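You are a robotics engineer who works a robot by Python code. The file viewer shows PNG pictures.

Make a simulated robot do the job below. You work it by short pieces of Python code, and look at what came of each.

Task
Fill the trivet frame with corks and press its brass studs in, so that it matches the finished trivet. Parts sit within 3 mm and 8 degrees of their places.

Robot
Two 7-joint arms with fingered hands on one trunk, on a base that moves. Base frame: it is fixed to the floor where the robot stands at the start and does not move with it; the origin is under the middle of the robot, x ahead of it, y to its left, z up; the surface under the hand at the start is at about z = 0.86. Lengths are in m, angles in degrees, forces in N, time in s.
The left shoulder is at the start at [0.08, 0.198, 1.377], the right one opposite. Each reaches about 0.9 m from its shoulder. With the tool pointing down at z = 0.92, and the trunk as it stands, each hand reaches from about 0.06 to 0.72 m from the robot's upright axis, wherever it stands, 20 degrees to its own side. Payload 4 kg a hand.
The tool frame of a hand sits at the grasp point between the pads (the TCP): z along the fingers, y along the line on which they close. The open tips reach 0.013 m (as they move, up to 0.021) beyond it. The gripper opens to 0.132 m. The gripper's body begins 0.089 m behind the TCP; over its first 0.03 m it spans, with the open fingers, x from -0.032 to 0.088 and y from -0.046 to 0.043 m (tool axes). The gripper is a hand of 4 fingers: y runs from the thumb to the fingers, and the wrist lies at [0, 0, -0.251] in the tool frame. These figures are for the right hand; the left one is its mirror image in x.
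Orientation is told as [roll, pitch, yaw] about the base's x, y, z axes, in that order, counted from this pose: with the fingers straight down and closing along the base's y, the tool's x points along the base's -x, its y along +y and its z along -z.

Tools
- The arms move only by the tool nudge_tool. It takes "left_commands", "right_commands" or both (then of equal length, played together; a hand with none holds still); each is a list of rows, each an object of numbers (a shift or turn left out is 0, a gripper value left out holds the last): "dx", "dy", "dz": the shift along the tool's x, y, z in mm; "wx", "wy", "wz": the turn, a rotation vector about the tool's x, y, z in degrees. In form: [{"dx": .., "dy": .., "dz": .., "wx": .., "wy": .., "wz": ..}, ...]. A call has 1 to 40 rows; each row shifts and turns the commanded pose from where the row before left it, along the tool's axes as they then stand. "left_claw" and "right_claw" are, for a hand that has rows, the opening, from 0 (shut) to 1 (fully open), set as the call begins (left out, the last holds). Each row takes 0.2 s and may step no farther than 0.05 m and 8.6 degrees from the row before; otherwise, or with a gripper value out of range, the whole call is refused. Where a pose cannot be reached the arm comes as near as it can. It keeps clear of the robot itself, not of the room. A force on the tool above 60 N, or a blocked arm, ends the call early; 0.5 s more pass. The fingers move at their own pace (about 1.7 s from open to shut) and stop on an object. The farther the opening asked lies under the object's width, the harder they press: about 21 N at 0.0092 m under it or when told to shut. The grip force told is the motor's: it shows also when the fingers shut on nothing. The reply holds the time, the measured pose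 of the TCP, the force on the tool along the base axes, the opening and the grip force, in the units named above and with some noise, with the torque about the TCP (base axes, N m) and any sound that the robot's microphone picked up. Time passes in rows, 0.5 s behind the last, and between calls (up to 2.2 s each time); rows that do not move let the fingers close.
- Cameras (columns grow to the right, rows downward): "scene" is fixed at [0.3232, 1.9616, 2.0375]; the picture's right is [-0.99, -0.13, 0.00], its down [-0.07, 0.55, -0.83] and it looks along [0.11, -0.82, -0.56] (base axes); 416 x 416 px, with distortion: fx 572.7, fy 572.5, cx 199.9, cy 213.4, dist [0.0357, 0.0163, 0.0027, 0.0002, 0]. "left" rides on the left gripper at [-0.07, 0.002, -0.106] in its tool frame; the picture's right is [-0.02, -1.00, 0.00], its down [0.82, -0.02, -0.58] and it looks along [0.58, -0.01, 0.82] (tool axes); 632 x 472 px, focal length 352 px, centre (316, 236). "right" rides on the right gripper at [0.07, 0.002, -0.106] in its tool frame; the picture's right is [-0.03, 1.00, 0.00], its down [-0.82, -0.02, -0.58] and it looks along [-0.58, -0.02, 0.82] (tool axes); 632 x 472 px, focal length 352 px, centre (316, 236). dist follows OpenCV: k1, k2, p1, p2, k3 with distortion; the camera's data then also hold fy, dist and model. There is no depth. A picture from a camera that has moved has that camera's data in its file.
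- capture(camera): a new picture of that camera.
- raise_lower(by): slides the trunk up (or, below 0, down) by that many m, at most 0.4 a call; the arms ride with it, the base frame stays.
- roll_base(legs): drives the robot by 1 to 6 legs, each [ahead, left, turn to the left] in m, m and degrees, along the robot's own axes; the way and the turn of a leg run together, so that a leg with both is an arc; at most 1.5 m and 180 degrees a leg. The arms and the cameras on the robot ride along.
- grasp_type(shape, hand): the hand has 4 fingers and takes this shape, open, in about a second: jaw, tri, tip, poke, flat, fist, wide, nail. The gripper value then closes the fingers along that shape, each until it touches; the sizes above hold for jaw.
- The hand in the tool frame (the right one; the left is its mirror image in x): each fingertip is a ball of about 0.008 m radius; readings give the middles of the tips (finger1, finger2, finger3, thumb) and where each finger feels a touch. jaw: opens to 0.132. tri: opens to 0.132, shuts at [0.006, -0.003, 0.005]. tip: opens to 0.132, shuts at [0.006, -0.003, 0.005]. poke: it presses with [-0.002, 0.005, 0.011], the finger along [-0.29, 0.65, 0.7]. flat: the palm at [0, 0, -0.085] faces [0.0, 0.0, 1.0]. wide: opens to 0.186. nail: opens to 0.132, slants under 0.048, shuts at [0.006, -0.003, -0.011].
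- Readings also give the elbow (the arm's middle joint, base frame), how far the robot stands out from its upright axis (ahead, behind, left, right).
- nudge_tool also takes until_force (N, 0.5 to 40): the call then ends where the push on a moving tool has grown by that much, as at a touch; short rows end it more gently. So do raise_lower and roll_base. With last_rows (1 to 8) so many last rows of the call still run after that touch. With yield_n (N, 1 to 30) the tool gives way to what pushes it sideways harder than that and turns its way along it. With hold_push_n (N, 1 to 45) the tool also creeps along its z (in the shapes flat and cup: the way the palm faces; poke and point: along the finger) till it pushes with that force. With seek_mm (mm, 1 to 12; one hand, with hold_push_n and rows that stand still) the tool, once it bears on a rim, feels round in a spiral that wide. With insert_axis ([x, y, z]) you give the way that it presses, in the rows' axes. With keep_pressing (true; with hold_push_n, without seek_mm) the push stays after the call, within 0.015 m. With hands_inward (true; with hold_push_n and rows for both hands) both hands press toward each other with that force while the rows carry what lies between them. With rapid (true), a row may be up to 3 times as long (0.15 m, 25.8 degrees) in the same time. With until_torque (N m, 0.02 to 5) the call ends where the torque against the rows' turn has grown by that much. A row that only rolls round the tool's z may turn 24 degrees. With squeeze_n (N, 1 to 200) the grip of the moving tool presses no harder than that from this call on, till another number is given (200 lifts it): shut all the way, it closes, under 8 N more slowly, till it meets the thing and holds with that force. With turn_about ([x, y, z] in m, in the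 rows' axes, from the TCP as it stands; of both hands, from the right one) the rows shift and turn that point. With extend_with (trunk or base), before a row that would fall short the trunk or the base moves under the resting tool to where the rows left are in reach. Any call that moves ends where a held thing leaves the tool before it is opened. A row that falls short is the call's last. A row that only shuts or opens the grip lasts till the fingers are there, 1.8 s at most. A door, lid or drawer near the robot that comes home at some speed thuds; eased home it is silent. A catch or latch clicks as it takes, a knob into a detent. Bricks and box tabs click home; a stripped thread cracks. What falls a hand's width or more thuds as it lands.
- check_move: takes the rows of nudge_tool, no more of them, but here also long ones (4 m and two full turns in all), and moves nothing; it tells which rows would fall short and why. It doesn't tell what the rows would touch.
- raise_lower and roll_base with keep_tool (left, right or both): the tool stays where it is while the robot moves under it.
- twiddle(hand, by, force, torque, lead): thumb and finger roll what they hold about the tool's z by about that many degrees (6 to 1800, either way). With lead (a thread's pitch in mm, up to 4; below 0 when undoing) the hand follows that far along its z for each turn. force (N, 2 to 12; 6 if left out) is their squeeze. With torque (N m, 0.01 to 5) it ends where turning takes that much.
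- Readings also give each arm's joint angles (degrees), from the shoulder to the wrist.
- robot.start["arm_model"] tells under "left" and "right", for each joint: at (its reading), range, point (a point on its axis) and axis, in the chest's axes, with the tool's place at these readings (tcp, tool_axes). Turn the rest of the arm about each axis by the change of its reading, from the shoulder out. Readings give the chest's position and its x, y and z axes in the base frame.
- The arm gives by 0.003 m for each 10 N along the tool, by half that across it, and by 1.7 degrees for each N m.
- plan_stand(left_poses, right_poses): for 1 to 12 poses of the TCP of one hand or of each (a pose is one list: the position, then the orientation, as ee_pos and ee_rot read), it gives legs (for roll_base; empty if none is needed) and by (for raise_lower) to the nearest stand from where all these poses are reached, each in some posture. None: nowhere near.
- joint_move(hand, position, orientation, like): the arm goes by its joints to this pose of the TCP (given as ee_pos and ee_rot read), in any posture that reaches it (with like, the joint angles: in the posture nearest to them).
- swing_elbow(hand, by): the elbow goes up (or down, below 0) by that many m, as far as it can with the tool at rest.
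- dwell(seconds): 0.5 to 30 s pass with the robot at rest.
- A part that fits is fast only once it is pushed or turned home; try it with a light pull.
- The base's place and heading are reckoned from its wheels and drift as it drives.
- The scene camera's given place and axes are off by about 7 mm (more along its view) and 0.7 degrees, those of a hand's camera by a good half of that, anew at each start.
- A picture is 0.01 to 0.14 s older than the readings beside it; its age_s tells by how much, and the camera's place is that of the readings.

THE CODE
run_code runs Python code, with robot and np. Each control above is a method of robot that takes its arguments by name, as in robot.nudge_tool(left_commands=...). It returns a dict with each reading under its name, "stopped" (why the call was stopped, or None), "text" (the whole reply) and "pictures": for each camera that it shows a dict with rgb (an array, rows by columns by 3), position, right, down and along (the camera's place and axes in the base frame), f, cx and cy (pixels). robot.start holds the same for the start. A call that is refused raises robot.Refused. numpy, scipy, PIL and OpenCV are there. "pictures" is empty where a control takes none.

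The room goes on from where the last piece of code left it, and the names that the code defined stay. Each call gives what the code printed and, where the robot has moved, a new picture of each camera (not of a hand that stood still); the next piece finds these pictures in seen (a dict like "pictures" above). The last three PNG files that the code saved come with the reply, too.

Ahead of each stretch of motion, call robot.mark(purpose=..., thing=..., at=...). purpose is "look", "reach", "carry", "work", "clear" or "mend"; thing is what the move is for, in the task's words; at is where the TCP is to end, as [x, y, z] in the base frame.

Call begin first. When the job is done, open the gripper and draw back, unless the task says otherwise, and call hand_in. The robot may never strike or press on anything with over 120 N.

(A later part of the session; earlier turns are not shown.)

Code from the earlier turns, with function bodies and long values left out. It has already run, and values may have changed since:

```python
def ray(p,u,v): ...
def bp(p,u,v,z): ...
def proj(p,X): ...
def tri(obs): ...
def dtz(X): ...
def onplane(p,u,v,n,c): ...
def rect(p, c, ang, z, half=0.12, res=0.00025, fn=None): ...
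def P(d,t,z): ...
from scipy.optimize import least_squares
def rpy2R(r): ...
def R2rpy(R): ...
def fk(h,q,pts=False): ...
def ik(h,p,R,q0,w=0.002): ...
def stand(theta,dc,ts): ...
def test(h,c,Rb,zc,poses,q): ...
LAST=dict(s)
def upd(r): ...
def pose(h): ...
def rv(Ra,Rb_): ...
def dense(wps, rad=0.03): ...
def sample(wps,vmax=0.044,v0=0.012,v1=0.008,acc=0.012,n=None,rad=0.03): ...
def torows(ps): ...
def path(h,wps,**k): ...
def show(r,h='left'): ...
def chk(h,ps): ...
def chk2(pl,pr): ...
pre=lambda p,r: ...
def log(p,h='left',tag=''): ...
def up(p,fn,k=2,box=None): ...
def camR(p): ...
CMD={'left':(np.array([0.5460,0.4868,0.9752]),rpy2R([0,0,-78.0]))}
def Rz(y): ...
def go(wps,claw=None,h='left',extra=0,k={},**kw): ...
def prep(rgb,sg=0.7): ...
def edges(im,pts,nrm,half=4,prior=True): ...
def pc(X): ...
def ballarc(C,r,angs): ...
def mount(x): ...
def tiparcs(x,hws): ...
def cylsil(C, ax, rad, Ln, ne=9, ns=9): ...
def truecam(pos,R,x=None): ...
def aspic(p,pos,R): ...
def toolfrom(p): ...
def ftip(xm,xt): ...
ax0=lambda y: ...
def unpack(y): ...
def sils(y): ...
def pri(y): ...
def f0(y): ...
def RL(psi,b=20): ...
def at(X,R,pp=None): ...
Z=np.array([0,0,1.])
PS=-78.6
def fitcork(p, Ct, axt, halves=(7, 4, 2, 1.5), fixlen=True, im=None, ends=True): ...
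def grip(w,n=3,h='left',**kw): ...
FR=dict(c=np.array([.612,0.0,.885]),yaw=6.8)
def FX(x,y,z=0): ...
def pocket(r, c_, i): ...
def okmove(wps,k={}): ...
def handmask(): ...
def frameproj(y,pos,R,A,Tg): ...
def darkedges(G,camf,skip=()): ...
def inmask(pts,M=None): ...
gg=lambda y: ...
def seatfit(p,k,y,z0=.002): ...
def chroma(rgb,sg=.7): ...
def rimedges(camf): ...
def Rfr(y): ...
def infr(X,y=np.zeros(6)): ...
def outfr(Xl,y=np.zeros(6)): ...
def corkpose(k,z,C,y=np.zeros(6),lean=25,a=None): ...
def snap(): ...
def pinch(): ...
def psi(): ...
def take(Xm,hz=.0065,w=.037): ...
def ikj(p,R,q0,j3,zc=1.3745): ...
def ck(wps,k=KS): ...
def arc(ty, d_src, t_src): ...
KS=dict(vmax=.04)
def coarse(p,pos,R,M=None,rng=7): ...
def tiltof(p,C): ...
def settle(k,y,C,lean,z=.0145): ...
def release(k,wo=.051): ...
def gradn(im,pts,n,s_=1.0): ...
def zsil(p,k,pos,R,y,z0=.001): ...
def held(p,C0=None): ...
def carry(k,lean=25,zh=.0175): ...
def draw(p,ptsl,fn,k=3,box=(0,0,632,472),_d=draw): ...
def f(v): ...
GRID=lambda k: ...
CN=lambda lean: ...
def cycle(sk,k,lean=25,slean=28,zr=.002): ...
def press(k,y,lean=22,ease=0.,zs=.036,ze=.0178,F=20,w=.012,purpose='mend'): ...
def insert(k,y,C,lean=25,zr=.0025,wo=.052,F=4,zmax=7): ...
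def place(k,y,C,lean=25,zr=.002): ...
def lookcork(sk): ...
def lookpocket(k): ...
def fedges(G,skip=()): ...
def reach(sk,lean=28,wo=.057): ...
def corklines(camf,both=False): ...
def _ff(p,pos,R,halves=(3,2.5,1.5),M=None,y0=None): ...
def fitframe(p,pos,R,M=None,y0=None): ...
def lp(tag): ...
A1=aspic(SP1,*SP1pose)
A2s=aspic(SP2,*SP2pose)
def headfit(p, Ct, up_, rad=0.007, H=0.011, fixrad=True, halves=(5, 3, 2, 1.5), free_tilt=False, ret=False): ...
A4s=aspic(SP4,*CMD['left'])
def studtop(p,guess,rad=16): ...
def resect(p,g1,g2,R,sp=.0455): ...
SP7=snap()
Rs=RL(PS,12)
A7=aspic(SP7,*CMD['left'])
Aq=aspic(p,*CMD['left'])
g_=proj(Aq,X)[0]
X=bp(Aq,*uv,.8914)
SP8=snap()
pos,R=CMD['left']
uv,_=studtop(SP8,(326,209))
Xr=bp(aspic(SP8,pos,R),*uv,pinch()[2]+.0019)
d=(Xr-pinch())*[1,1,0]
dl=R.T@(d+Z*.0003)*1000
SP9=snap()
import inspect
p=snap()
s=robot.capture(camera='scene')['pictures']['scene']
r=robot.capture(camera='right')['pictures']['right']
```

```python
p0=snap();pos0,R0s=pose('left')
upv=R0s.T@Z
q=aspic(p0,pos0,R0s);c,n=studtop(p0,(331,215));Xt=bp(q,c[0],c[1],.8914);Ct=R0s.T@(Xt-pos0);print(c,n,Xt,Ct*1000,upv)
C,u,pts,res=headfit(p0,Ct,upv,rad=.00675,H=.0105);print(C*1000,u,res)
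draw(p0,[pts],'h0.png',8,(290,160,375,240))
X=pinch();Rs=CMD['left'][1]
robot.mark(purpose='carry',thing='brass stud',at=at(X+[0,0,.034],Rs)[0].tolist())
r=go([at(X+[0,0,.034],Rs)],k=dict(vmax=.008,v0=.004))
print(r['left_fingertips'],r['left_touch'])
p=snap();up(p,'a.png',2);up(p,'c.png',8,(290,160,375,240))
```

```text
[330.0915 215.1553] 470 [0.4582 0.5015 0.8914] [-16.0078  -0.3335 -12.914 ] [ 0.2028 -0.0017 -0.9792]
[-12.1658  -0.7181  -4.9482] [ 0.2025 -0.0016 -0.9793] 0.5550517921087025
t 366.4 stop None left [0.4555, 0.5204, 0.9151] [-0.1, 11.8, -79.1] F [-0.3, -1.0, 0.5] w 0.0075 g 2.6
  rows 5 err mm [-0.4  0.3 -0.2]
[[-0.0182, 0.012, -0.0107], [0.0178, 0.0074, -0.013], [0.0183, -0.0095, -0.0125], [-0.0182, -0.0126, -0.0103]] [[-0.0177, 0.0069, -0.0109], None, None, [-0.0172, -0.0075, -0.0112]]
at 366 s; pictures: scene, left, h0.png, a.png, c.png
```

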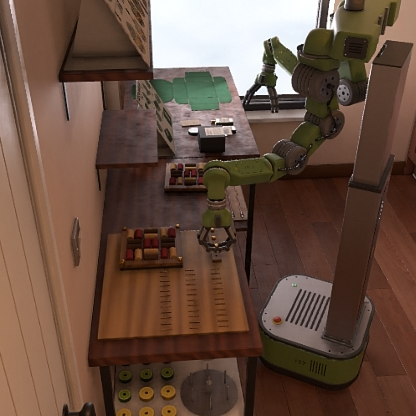

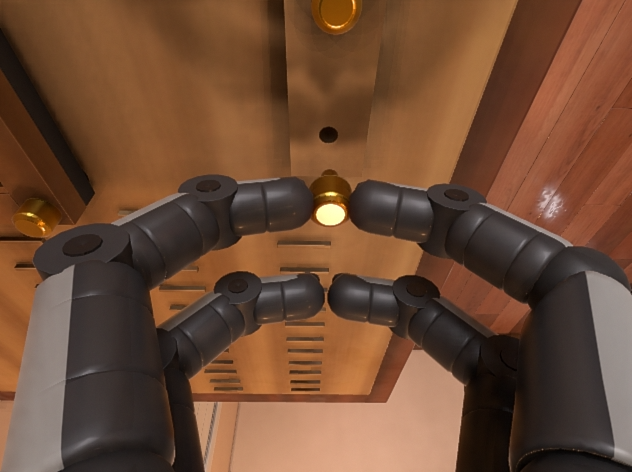

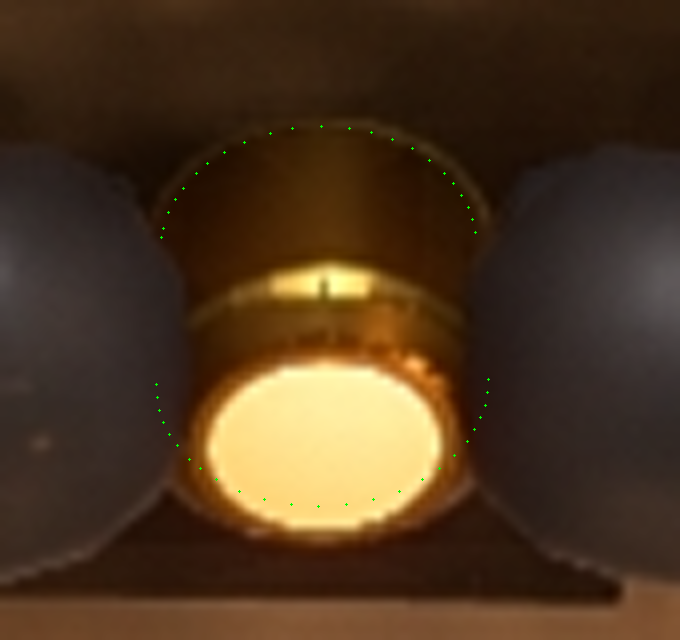

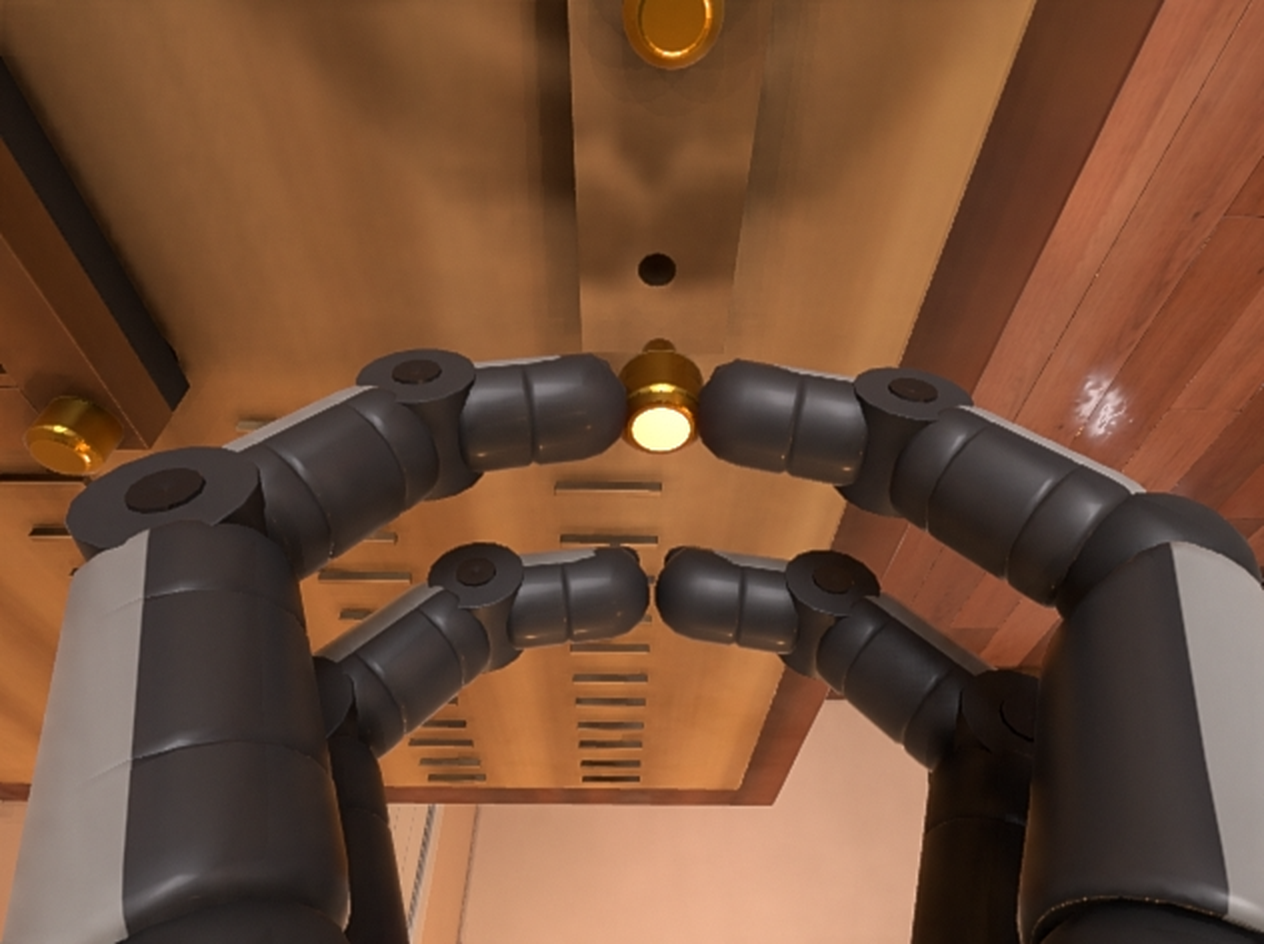

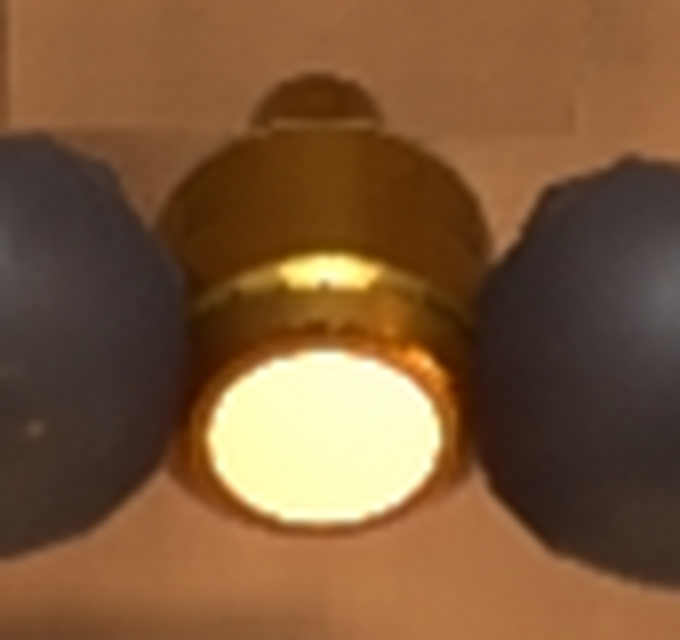

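```python
p=snap();pos,R=pose('left');q=aspic(p,pos,R)
def holefit(p,guess,rad=14):
    from scipy import ndimage as ni
    im=prep(p['rgb'],.5).mean(-1);u0,v0=int(round(guess[0])),int(round(guess[1]));w=im[v0-rad:v0+rad+1,u0-rad:u0+rad+1]
    bg=np.median(np.r_[w[0],w[-1],w[:,0],w[:,-1]]);lo=np.percentile(w,4);m=w<(bg+lo)/2+.1*(bg-lo);lb,n=ni.label(m);j=np.argmax(ni.sum(m,lb,range(1,n+1)))+1
    vv,uu=np.nonzero(ni.binary_fill_holes(lb==j));return np.array([uu.mean()+u0-rad,vv.mean()+v0-rad]),len(uu),(np.ptp(uu)+1,np.ptp(vv)+1)
h,n,sz=holefit(p,(328,134));print(h,n,sz)
for z in(.879,.880,.881):
    Xh=bp(q,h[0],h[1],z);print(z,Xh,np.linalg.norm(bp(q,h[0]-sz[0]/2,h[1],z)-bp(q,h[0]+sz[0]/2,h[1],z))*1000)
c,n=studtop(p,(331,215));print(c,n)
o,Rc=truecam(pos,R);print(o,Rc)
up(p,'c.png',10,(300,115,360,235))
up(p,'d.png',8,(0,180,100,250))
```

```text
[328.2446 134.1502] 233 (np.int64(19), np.int64(15))
0.879 [0.4583 0.5025 0.879 ] 7.326514900572075
0.88 [0.4585 0.502  0.88  ] 7.2660799848129685
0.881 [0.4587 0.5014 0.881 ] 7.205645069053886
[330.0821 214.1305] 475
[0.4779 0.4327 1.0002] [[-0.9764 -0.1515 -0.154 ]
 [-0.2159  0.6649  0.7151]
 [-0.0059  0.7314 -0.6819]]
at 366 s; pictures: c.png, d.png
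```

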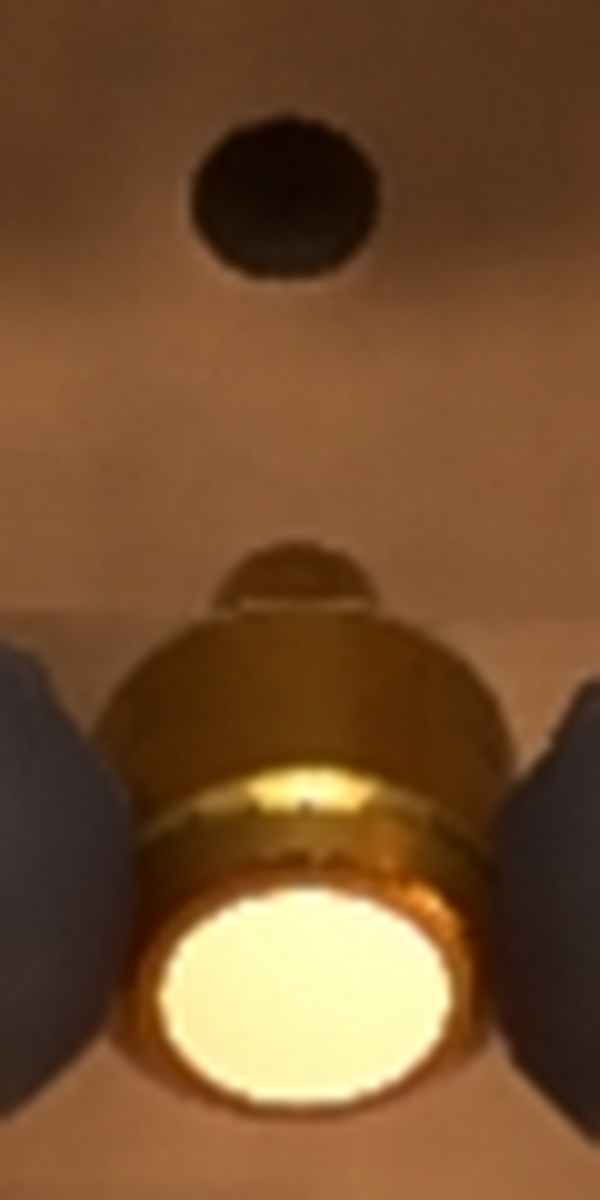

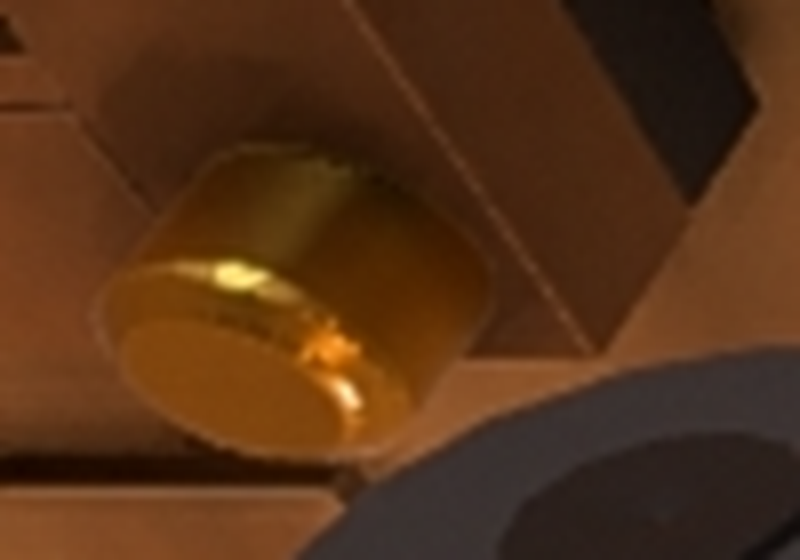

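```python
Xt=bp(q,c[0],c[1],.8914+pos[2]-pos0[2]+.0002);Ct=R.T@(Xt-pos);print('top',Xt,Ct*1000)
an=np.linspace(0,2*np.pi,60);ci=np.stack([np.cos(an),np.sin(an),0*an],1)
for dz,rr in[(0,.0047),(.002,.007),(.009,.007),(.0105,.007),(.011,.007),(.018,.003),(.020,.003),(.022,.003),(.024,.003),(.026,.003),(.022,.002),(.024,.002),(.026,.002)]:
    u_=proj(q,Xt-dz*Z+rr*ci);print(dz,rr,u_.min(0).round(1),u_.max(0).round(1))
draw(p,[proj(q,Xt-dz*Z+rr*ci) for dz,rr in[(0,.0047),(.002,.007),(.011,.007),(.021,.003)]],'c.png',12,(300,160,360,235))
```

```text
top [0.4588 0.5017 0.9247] [-16.584   -0.2902 -13.2713]
0 0.0047 [314.2 202.2] [346.  225.3]
0.002 0.007 [306.5 191.4] [353.4 226. ]
0.009 0.007 [307.1 176.3] [351.9 210.7]
0.0105 0.007 [307.2 173.2] [351.6 207.6]
0.011 0.007 [307.2 172.2] [351.5 206.6]
0.018 0.003 [319.8 169.1] [338.  183.7]
0.02 0.003 [319.8 165.4] [337.8 180. ]
0.022 0.003 [319.8 161.9] [337.6 176.4]
0.024 0.003 [319.8 158.3] [337.4 172.9]
0.026 0.003 [319.8 154.9] [337.2 169.4]
0.022 0.002 [322.8 164.4] [334.6 174.1]
0.024 0.002 [322.7 160.8] [334.4 170.5]
0.026 0.002 [322.7 157.4] [334.3 167.1]
at 366 s; pictures: c.png
```

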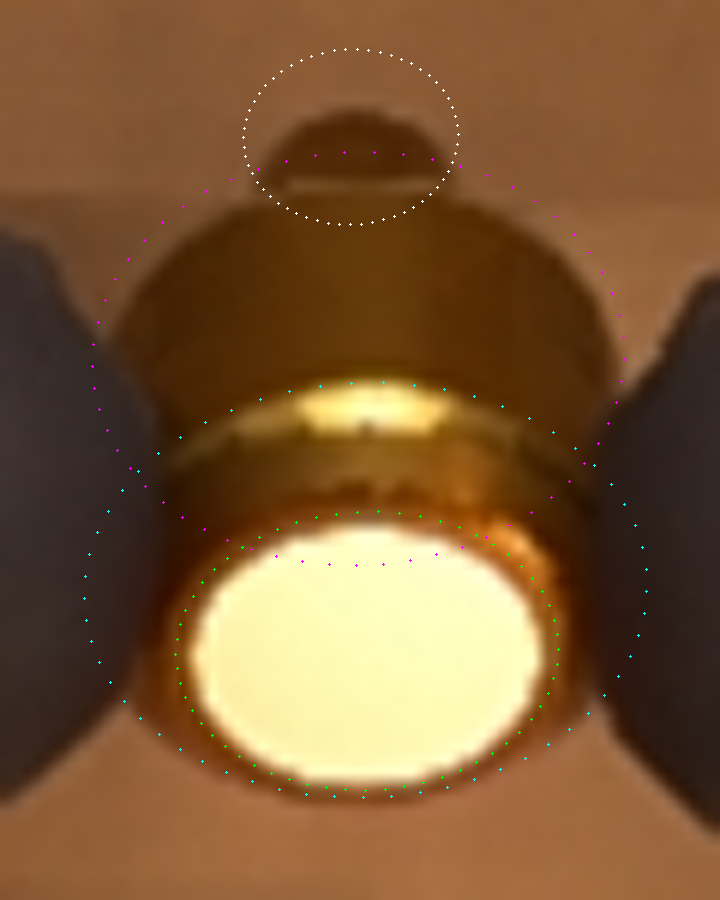

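```python
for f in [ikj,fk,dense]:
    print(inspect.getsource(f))
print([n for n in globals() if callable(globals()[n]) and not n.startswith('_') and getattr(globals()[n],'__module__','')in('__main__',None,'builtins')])
HL={'NL':(-1,1),'NR':(-1,-1),'FL':(1,1),'FR':(1,-1)}
for k,(a,b) in HL.items():print(k,dtz(outfr([a*.0905,b*.0905,0])))
print(KS)
```

```text
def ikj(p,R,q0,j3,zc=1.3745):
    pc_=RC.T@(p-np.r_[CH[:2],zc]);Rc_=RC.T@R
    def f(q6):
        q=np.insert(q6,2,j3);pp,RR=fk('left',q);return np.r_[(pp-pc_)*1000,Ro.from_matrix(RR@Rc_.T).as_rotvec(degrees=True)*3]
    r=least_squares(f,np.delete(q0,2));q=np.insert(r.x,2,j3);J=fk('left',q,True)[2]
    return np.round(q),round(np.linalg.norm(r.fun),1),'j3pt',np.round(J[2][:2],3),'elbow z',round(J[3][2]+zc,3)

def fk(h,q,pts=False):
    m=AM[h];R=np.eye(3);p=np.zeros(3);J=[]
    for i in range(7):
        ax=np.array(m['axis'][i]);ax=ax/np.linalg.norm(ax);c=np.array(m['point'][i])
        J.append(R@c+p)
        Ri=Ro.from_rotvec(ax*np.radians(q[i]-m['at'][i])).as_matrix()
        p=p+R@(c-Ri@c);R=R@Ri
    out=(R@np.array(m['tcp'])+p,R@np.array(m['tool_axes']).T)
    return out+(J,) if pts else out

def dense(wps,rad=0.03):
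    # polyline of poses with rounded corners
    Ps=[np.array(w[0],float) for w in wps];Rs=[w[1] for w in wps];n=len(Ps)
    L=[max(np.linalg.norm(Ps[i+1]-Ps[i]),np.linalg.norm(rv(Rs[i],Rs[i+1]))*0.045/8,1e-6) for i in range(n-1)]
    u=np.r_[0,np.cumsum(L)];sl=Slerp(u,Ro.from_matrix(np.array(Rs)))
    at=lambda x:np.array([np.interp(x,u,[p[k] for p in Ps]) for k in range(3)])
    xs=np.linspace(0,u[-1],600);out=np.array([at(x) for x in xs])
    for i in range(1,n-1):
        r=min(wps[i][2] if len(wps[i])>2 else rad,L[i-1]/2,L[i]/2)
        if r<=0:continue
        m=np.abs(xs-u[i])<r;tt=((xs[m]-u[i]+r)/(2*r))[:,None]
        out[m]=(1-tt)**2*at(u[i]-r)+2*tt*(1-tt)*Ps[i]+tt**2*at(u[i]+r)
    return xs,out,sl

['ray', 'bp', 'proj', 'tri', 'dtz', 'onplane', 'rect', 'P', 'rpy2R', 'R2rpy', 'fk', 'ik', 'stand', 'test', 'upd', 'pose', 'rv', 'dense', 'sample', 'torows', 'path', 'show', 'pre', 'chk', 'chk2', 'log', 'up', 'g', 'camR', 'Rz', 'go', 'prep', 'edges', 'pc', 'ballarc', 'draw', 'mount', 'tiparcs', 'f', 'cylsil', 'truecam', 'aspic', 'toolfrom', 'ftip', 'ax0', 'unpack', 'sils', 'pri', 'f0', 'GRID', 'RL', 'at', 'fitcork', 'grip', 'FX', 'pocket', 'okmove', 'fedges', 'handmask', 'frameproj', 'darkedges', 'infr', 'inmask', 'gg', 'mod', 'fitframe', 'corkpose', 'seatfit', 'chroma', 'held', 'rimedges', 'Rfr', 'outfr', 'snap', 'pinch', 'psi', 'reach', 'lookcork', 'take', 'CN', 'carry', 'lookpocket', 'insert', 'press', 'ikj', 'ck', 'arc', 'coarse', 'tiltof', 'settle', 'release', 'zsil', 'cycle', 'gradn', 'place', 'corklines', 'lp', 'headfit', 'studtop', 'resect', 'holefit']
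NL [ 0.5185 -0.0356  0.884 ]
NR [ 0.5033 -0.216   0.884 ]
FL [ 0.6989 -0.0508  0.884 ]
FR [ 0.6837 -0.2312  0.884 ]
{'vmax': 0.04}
at 366 s; pictures: none, as the robot has not moved
```

```python
CH=np.array(LAST['chest position']);RC=np.array(LAST['chest axes']).T;print(CH,RC)
q0=np.array(LAST['left_joint angles'])
print(ikj(*CMD['left'],q0,q0[2]))
H0={k:outfr([a*.0905,b*.0905,0]) for k,(a,b) in HL.items()}
for d in(.55,.58,.61):
  print('d',d);qq=q0.copy()
  for t in(.3,.2,.1,.03):
    o=ikj(*at(P(d,t,.93),RL(-80,12)),qq,q0[2]);qq=o[0];print(t,o)
for k,ps in[('NL',-82.4),('NL',-60),('NR',-82.4),('NR',7.6),('NR',-40),('FL',-82.4),('FL',-172.4),('FL',-127),('FR',-172.4),('FR',-200)]:
    for j3 in(45,63,80):print(k,ps,j3,ikj(*at(H0[k]+[0,0,.02],RL(ps,12)),np.array([20,-30,63,60,27,-112,3.]),j3))
print(robot.check_move(left_commands=torows(sample([CMD['left'],at(P(.55,.2,.935),RL(-80,12)),at(H0['NL']+[0,0,.04],RL(-82.4,12))],**KS)))['text'])
```

```text
[0.0504 0.0407 1.375 ] [[ 0.9528  0.3035  0.0012]
 [-0.3035  0.9528 -0.0001]
 [-0.0012 -0.0003  1.    ]]
(array([  61.,  -23.,   69.,   56.,   30., -118.,    7.]), np.float64(0.0), 'j3pt', array([0.046, 0.14 ]), 'elbow z', np.float64(1.13))
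d 0.55
0.3 (array([  48.,  -32.,   69.,   69.,   33., -127.,   21.]), np.float64(0.0), 'j3pt', array([0.018, 0.129]), 'elbow z', np.float64(1.12))
0.2 (array([  31.,  -36.,   69.,   74.,   37., -133.,   42.]), np.float64(0.0), 'j3pt', array([-0.007,  0.145]), 'elbow z', np.float64(1.118))
0.1 (array([  14.,  -33.,   69.,   70.,   41., -139.,   63.]), np.float64(0.0), 'j3pt', array([-0.012,  0.174]), 'elbow z', np.float64(1.119))
0.03 (array([   4.,  -28.,   69.,   64.,   44., -142.,   76.]), np.float64(0.0), 'j3pt', array([-0.   ,  0.191]), 'elbow z', np.float64(1.124))
d 0.58
0.3 (array([  47.,  -26.,   69.,   62.,   33., -125.,   22.]), np.float64(0.0), 'j3pt', array([0.027, 0.142]), 'elbow z', np.float64(1.126))
0.2 (array([  31.,  -29.,   69.,   66.,   36., -132.,   41.]), np.float64(0.0), 'j3pt', array([0.007, 0.153]), 'elbow z', np.float64(1.122))
0.1 (array([  16.,  -27.,   69.,   63.,   39., -137.,   60.]), np.float64(0.0), 'j3pt', array([0.004, 0.176]), 'elbow z', np.float64(1.124))
0.03 (array([   6.,  -22.,   69.,   57.,   41., -138.,   72.]), np.float64(0.0), 'j3pt', array([0.016, 0.19 ]), 'elbow z', np.float64(1.131))
d 0.61
0.3 (array([  46.,  -20.,   69.,   54.,   31., -123.,   22.]), np.float64(0.0), 'j3pt', array([0.038, 0.156]), 'elbow z', np.float64(1.135))
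0.2 (array([  31.,  -23.,   69.,   58.,   34., -129.,   40.]), np.float64(0.0), 'j3pt', array([0.022, 0.162]), 'elbow z', np.float64(1.13))
0.1 (array([  17.,  -20.,   69.,   55.,   37., -133.,   57.]), np.float64(0.0), 'j3pt', array([0.021, 0.179]), 'elbow z', np.float64(1.133))
0.03 (array([   7.,  -15.,   69.,   48.,   38., -134.,   67.]), np.float64(0.0), 'j3pt', array([0.034, 0.191]), 'elbow z', np.float64(1.142))
NL -82.4 45 (array([  -8.,  -16.,   45.,   78.,   52., -151.,   92.]), np.float64(0.0), 'j3pt', array([0.033, 0.202]), 'elbow z', np.float64(1.085))
NL -82.4 63 (array([  -8.,  -24.,   63.,   63.,   43., -139.,   84.]), np.float64(0.0), 'j3pt', array([0.01 , 0.206]), 'elbow z', np.float64(1.114))
NL -82.4 80 (array([  -8.,  -31.,   80.,   47.,   36., -128.,   77.]), np.float64(0.0), 'j3pt', array([-0.008,  0.208]), 'elbow z', np.float64(1.148))
NL -60 45 (array([  -7.,  -14.,   45.,   76.,   62., -159.,  121.]), np.float64(0.0), 'j3pt', array([0.038, 0.201]), 'elbow z', np.float64(1.087))
NL -60 63 (array([  -7.,  -22.,   63.,   61.,   50., -145.,  110.]), np.float64(0.0), 'j3pt', array([0.015, 0.203]), 'elbow z', np.float64(1.116))
NL -60 80 (array([  -7.,  -29.,   80.,   44.,   42., -133.,  102.]), np.float64(0.0), 'j3pt', array([-0.003,  0.205]), 'elbow z', np.float64(1.151))
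NR -82.4 45 (array([ -26.,   10.,   45.,   42.,  122., -225.,  179.]), np.float64(0.0), 'j3pt', array([0.103, 0.184]), 'elbow z', np.float64(1.142))
NR -82.4 63 (array([ -26.,    6.,   63.,   20.,   35., -122.,   93.]), np.float64(0.0), 'j3pt', array([0.095, 0.188]), 'elbow z', np.float64(1.183))
NR -82.4 80 (array([-26.,  18.,  80., -27.,  22., -97.,  82.]), np.float64(1.4), 'j3pt', array([0.124, 0.174]), 'elbow z', np.float64(1.275))
NR 7.6 45 (array([ -20.,    9.,   45.,   43.,   58., -134.,  187.]), np.float64(0.0), 'j3pt', array([0.102, 0.187]), 'elbow z', np.float64(1.14))
NR 7.6 63 (array([ -20.,    6.,   63.,   21.,   50., -121.,  178.]), np.float64(0.0), 'j3pt', array([0.093, 0.19 ]), 'elbow z', np.float64(1.18))
NR 7.6 80 (array([-20.,  18.,  80., -27.,  38., -96., 162.]), np.float64(0.1), 'j3pt', array([0.126, 0.178]), 'elbow z', np.float64(1.274))
NR -40 45 (array([ -23.,   12.,   45.,   39.,   53., -138.,  143.]), np.float64(0.0), 'j3pt', array([0.109, 0.183]), 'elbow z', np.float64(1.149))
NR -40 63 (array([ -23.,    9.,   63.,   15.,   43., -124.,  134.]), np.float64(0.0), 'j3pt', array([0.102, 0.186]), 'elbow z', np.float64(1.193))
NR -40 80 (array([-23.,  18.,  80., -27.,  31., -99., 121.]), np.float64(5.4), 'j3pt', array([0.126, 0.175]), 'elbow z', np.float64(1.276))
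FL -82.4 45 (array([   3.,   21.,   45.,   24.,   27., -115.,   60.]), np.float64(0.0), 'j3pt', array([0.137, 0.199]), 'elbow z', np.float64(1.182))
FL -82.4 63 (array([  3.,  28.,  63., -18.,  16., -92.,  53.]), np.float64(2.2), 'j3pt', array([0.157, 0.2  ]), 'elbow z', np.float64(1.267))
FL -82.4 80 (array([  3.,  19.,  80., -27.,  13., -84.,  50.]), np.float64(22.2), 'j3pt', array([0.131, 0.199]), 'elbow z', np.float64(1.277))
FL -172.4 45 (array([   5.,    9.,   45.,   44.,   29., -104.,  -37.]), np.float64(0.0), 'j3pt', array([0.103, 0.198]), 'elbow z', np.float64(1.139))
FL -172.4 63 (array([  5.,   5.,  63.,  22.,  24., -94., -41.]), np.float64(0.0), 'j3pt', array([0.093, 0.197]), 'elbow z', np.float64(1.179))
FL -172.4 80 (array([  5.,  14.,  80., -20.,  16., -74., -47.]), np.float64(0.0), 'j3pt', array([0.119, 0.2  ]), 'elbow z', np.float64(1.261))
FL -127 45 (array([   3.,   13.,   45.,   36.,   24., -110.,   13.]), np.float64(0.0), 'j3pt', array([0.116, 0.198]), 'elbow z', np.float64(1.154))
FL -127 63 (array([  3.,  12.,  63.,  11.,  19., -98.,   9.]), np.float64(0.0), 'j3pt', array([0.111, 0.198]), 'elbow z', np.float64(1.201))
FL -127 80 (array([  3.,  18.,  80., -27.,  10., -77.,   3.]), np.float64(9.2), 'j3pt', array([0.13 , 0.199]), 'elbow z', np.float64(1.275))
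FR -172.4 45 (array([-12.,  39.,  45.,  -9.,  12., -73., -30.]), np.float64(11.0), 'j3pt', array([0.18 , 0.174]), 'elbow z', np.float64(1.261))
FR -172.4 63 (array([-12.,  28.,  63., -18.,  10., -66., -32.]), np.float64(30.0), 'j3pt', array([0.155, 0.18 ]), 'elbow z', np.float64(1.267))
FR -172.4 80 (array([-12.,  18.,  80., -27.,   8., -58., -35.]), np.float64(53.1), 'j3pt', array([0.129, 0.186]), 'elbow z', np.float64(1.275))
FR -200 45 (array([-11.,  39.,  45.,  -9.,  18., -71., -61.]), np.float64(7.6), 'j3pt', array([0.18 , 0.177]), 'elbow z', np.float64(1.261))
FR -200 63 (array([-11.,  28.,  63., -18.,  15., -64., -64.]), np.float64(26.9), 'j3pt', array([0.155, 0.182]), 'elbow z', np.float64(1.267))
FR -200 80 (array([-11.,  18.,  80., -27.,  13., -56., -66.]), np.float64(50.4), 'j3pt', array([0.128, 0.187]), 'elbow z', np.float64(1.274))
every row is in reach
left fingertips at the last pose, as now bent (base frame): [[0.525, 0.078, 0.925], [0.516, 0.112, 0.935], [0.499, 0.11, 0.935], [0.5, 0.075, 0.925]]
at 366 s; pictures: scene
```

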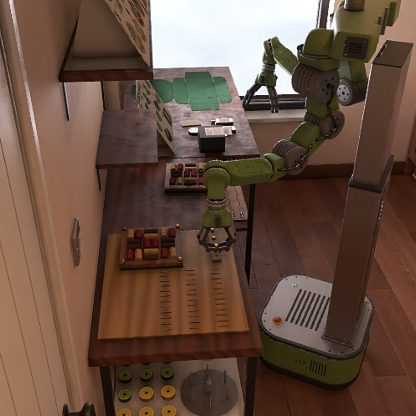

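```python
upt=RL(0,12).T@Z
TIP=Ct-.020*upt;print(TIP*1000)
Rn=RL(FR['yaw']-90,12)
wps=[at(P(.58,.25,.918),RL(-79.5,12),TIP)+(.06,),at(P(.57,.10,.918),RL(-81,12),TIP)+(.06,),at(H0['NL']+[0,0,.022],Rn,TIP)+(.01,),at(H0['NL']+[0,0,.014],Rn,TIP)]
if okmove(wps,KS):
    robot.mark(purpose='carry',thing='brass stud',at=wps[-1][0].tolist())
    r=go(wps,k=KS,extra=1);print(r['left_fingertips'],r['left_touch'],r['left_joint angles'])
p=snap();up(p,'a.png',2);up(p,'c.png',8,(280,120,380,240))
```

```text
[-20.7422  -0.2902   6.2916]
t 369.9 stop None left [0.5108, 0.0952, 0.9096] [-0.1, 12.1, -82.4] F [0.0, -0.3, 0.7] w 0.0062 g 2.7
  rows 15 err mm [-1.1 -0.2  1.2]
[[-0.0184, 0.0136, -0.0105], [0.0181, 0.0078, -0.0124], [0.0177, -0.0081, -0.0126], [-0.0173, -0.0131, -0.0101]] [[-0.0169, 0.0067, -0.01], None, None, [-0.0168, -0.0072, -0.0096]] [-8.1, -33.6, 85.7, 44.2, 36.0, -128.9, 78.0]
at 370 s; pictures: scene, left, a.png, c.png
```

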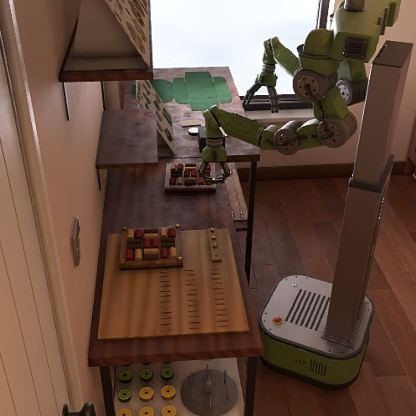

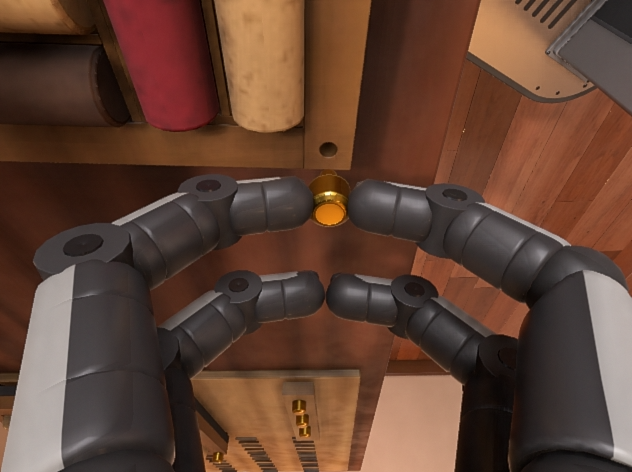

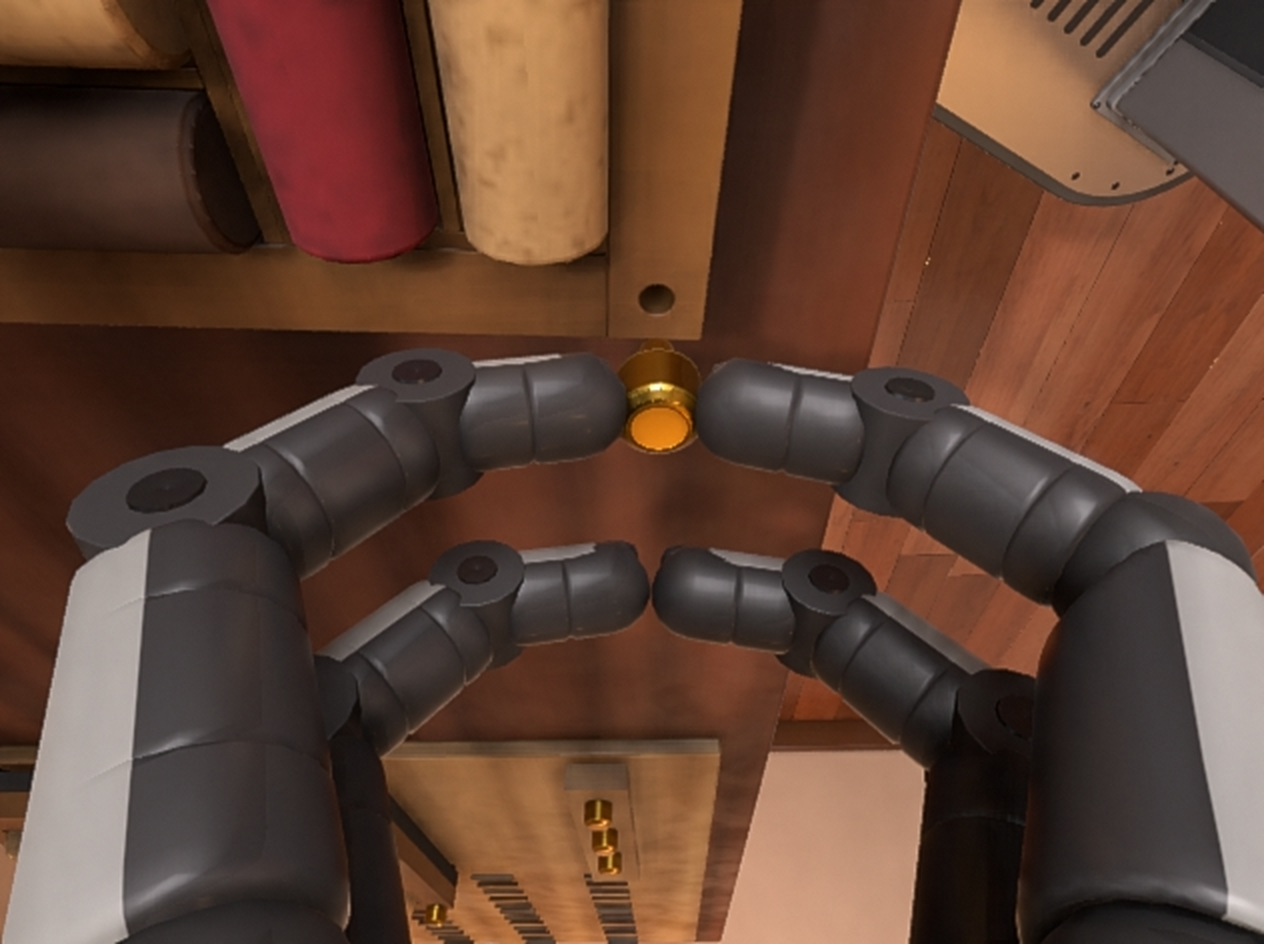

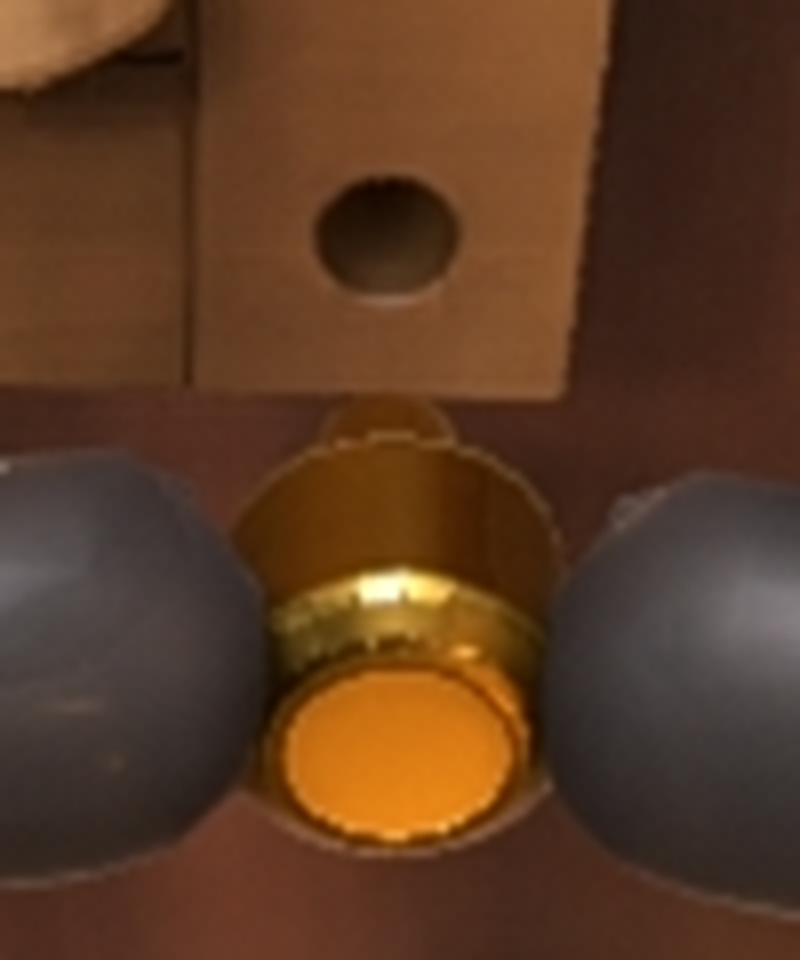

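```python
def circfit(q,C0,rad,z,halves=(4,2.5,1.5),fixr=False):
    # rim of a round hole on the plane z
    im=prep(q['rgb'],.5);an=np.linspace(0,2*np.pi,40,endpoint=False);ci=np.stack([np.cos(an),np.sin(an),0*an],1)
    v=np.r_[C0[:2]*1000,rad*1000]
    def pr(v):return proj(q,np.r_[v[:2]/1000,z]+v[2]/1000*ci)
    for h in halves:
        pts=pr(v);n=proj(q,np.r_[v[:2]/1000,z]+(v[2]/1000+1e-4)*ci)-pts;tg=np.roll(pts,-1,0)-np.roll(pts,1,0);n2=np.stack([tg[:,1],-tg[:,0]],1);n2*=np.sign((n2*n).sum(1))[:,None];n2/=np.linalg.norm(n2,axis=1)[:,None]
        e,g_=edges(im,pts,n2,h);r_=least_squares(lambda v:np.r_[((pr(v)-e)*n2).sum(1)*np.minimum(g_/10,1),(v[2]-rad*1000)*(30 if fixr else .1)],v,loss='soft_l1',f_scale=.3);v=r_.x
    return np.r_[v[:2]/1000,z],v[2],pr(v),np.median(abs(r_.fun))
SM=np.zeros((472,632),np.uint8);SM[:168]=1;SM[150:168,300:360]=0
r=upd(robot.dwell(seconds=.5));show(r)
p=snap();pos,R=pose('left');q=aspic(p,pos,R)
Xh=bp(q,328.3,149.3,.884);Xh,rr,pts,res=circfit(q,Xh,.003,.884);print(Xh,rr,res,'model',H0['NL'])
y0=np.r_[(Xh-H0['NL'])*1000,0,0,0]
y,fp,res,n=_ff(p,pos,R,halves=(5,3,2.5,1.5),M=SM,y0=y0);print(y,res,n,infr(bp(q,*proj(q,Xh)[0],.884+y[2]/1000),y)*1000)
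draw(p,[pts,fp],'c.png',3,(0,0,420,260))
print('tip',pos+R@TIP, (Xh-(pos+R@TIP))*1000)
print(studtop(p,(330,214)))
```

```text
t 370.4 stop None left [0.5109, 0.0952, 0.9097] [0.0, 12.1, -82.4] F [-0.6, 1.0, -0.6] w 0.0062 g 2.5
[0.513  0.0772 0.884 ] 3.175318998527287 0.19960274342430215 model [0.5141 0.0765 0.884 ]
[-1.0032  0.4929  0.4302  0.1175  0.0027 -0.0684] 0.15049461782903636 28 [-90.402   90.5591   0.1481]
tip [0.5131 0.0764 0.8992] [ -0.1701   0.8083 -15.2002]
(array([329.1865, 214.1445]), 429)
at 370 s; pictures: scene, c.png
```

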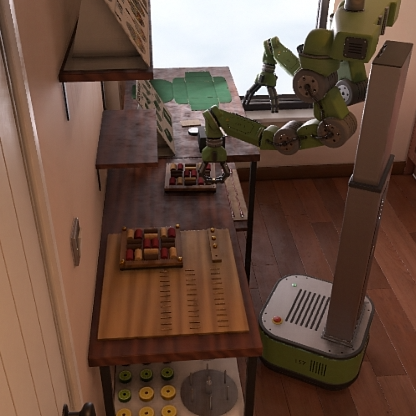

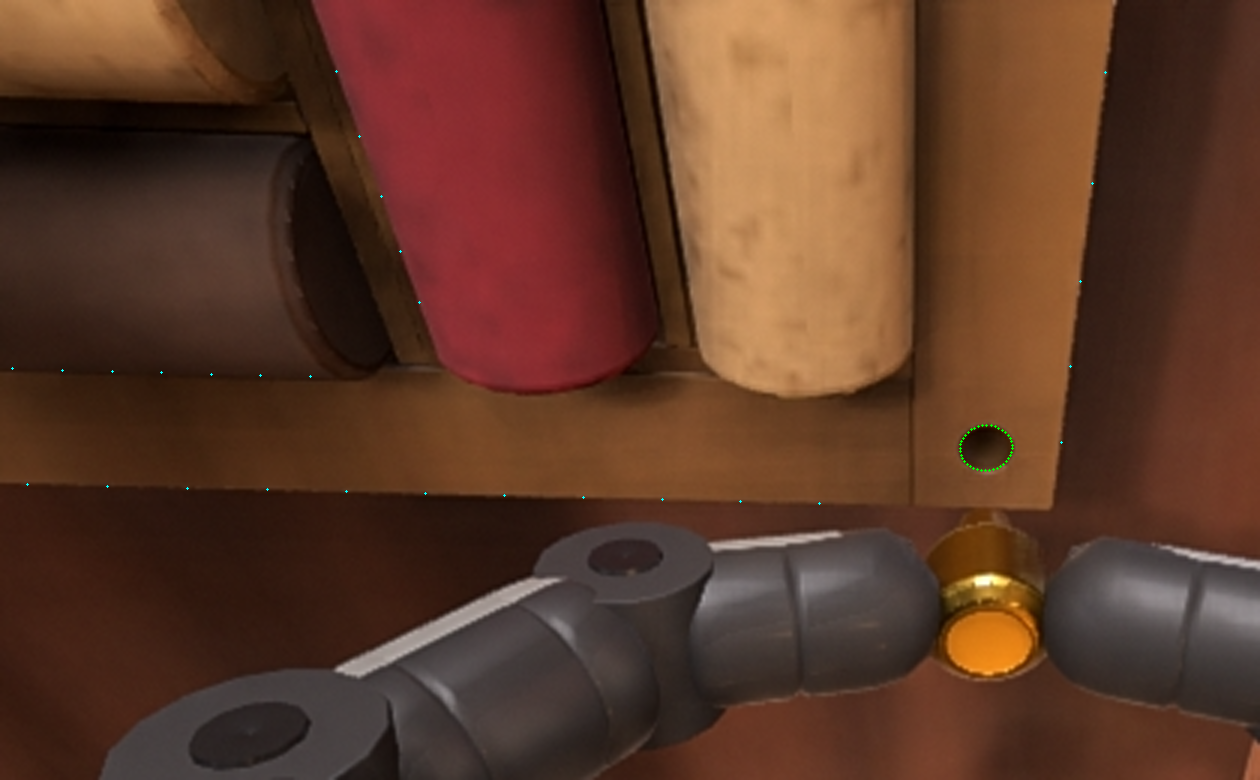

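```python
def shift(dv,R=None):return (CMD['left'][0]+np.array(dv,float),CMD['left'][1] if R is None else R)
YS=y.copy()
r=go([shift([-.0002,.0004,-.012])],k=dict(vmax=.005,v0=.004,v1=.002),extra=1,until_force=2.5)
p=snap();pos,R=pose('left');q=aspic(p,pos,R)
print('tip',pos+R@TIP, (Xh-(pos+R@TIP))*1000)
T_=pos+R@TIP
draw(p,[proj(q,Xh+.00318*ci),proj(q,T_+.002*ci)],'c.png',12,(295,145,365,235))
```

```text
t 371.7 stop None left [0.5096, 0.0943, 0.8972] [-0.1, 12.1, -82.4] F [0.0, 0.1, -0.8] w 0.0062 g 2.7
  rows 4 err mm [-2.1 -1.5  0.8]
tip [0.5118 0.0755 0.8867] [ 1.1407  1.7099 -2.7007]
at 372 s; pictures: scene, left, c.png
```

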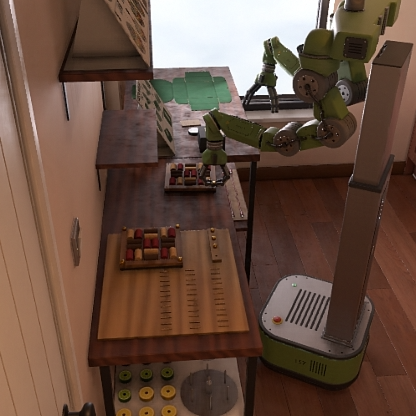

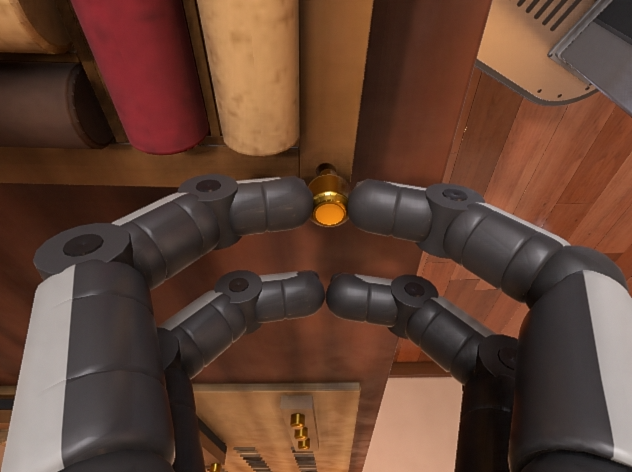

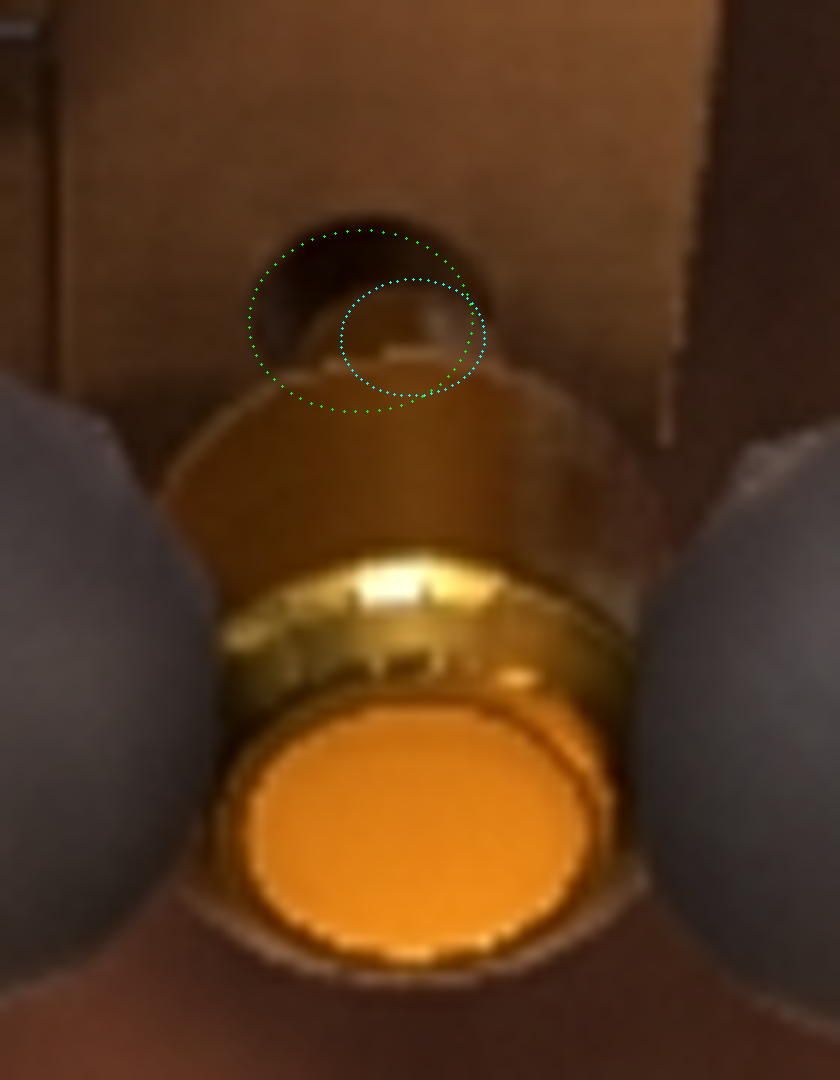

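```python
def lookhole(k,y0,draw_=True,M=None):
    p=snap();pos,R=pose('left');q=aspic(p,pos,R);a,b=HL[k]
    M=SM2 if M is None else M
    y,fp,res,n=_ff(p,pos,R,halves=(4,2.5,1.5),M=M,y0=y0)
    Xh=outfr([a*.09045,b*.09045,0],y);T_=pos+R@TIP;e=(Xh-T_)*1000
    print('y',y.round(2),'res',round(res,2),n,'hole-tip',e.round(2))
    if draw_:draw(p,[proj(q,Xh+.00318*ci),proj(q,T_+.002*ci)],'c.png',10,(295,135,365,235))
    return y,e/1000,p
SM2=np.zeros((472,632),np.uint8);SM2[:172]=1;SM2[150:172,305:350]=0;SM2[:215,:120]=1
y,e,p=lookhole('NL',YS)
r=go([shift([e[0],e[1],0])],k=dict(vmax=.002,v0=.002,v1=.002),extra=1)
y,e,p=lookhole('NL',y)
```

```text
y [-1.34  0.21  0.11 -0.02 -0.02  0.  ] res 0.09 20 hole-tip [ 1.01  1.28 -2.65]
t 372.6 stop None left [0.5114, 0.0961, 0.8967] [-0.1, 12.1, -82.4] F [-0.5, 0.2, 0.4] w 0.0062 g 2.6
  rows 2 err mm [-1.3 -1.   0.3]
y [-1.11  0.75 -0.96 -0.05 -0.04  0.  ] res 0.13 20 hole-tip [-0.52  0.07 -3.26]
at 373 s; pictures: scene, c.png
```

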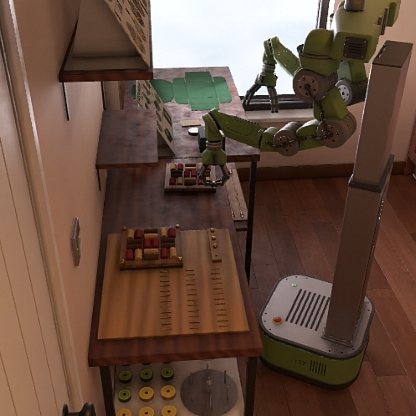

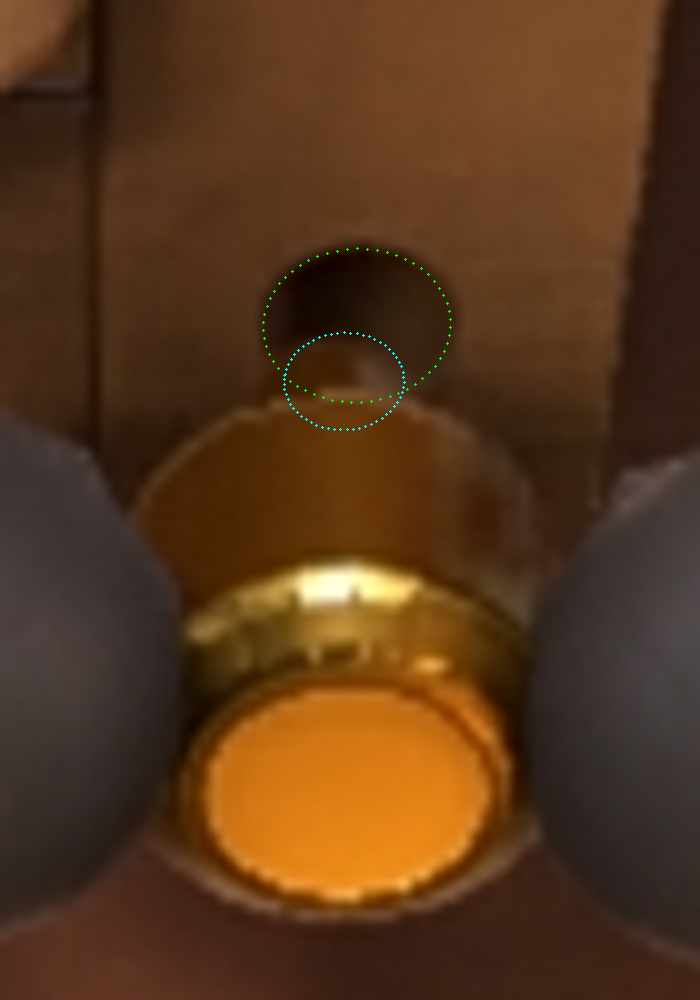

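```python
r=go([shift([-.0003,-.0002,-.002])+(.0005,),shift([-.0003,-.0002,-.0115])],k=dict(vmax=.0012,v0=.0012,v1=.0012),until_force=2.0)
print(r['left_fingertips'],r['left_touch'],r.get('sound'));print(r['text'].split('\n')[-1])
y,e,p=lookhole('NL',YS)
```

```text
t 374.0 stop stopped in row 4 (left hand): the force on the tool changed by as much as was asked; the commanded pose now lies on the row's line, as far along as the tool got left [0.5121, 0.0965, 0.8955] [-0.1, 12.1, -82.4] F [0.8, 0.3, 0.0] w 0.0065 g 3.4
stopped in row 4 (left hand): the force on the tool changed by as much as was asked; the commanded pose now lies on the row's line, as far along as the tool got
  rows 10 err mm [0. 0. 0.]
[[-0.0186, 0.0127, -0.0113], [0.018, 0.0067, -0.0115], [0.0177, -0.0081, -0.0126], [-0.0187, -0.0133, -0.0107]] [[-0.0175, 0.0066, -0.0109], None, None, [-0.0167, -0.0066, -0.0112]] None
stopped in row 4 (left hand): the force on the tool changed by as much as was asked; the commanded pose now lies on the row's line, as far along as the tool got
y [ 0.51  0.78 -0.2  -0.06 -0.03  0.01] res 0.12 20 hole-tip [ 0.43 -0.27 -1.28]
at 374 s; pictures: scene, c.png
```

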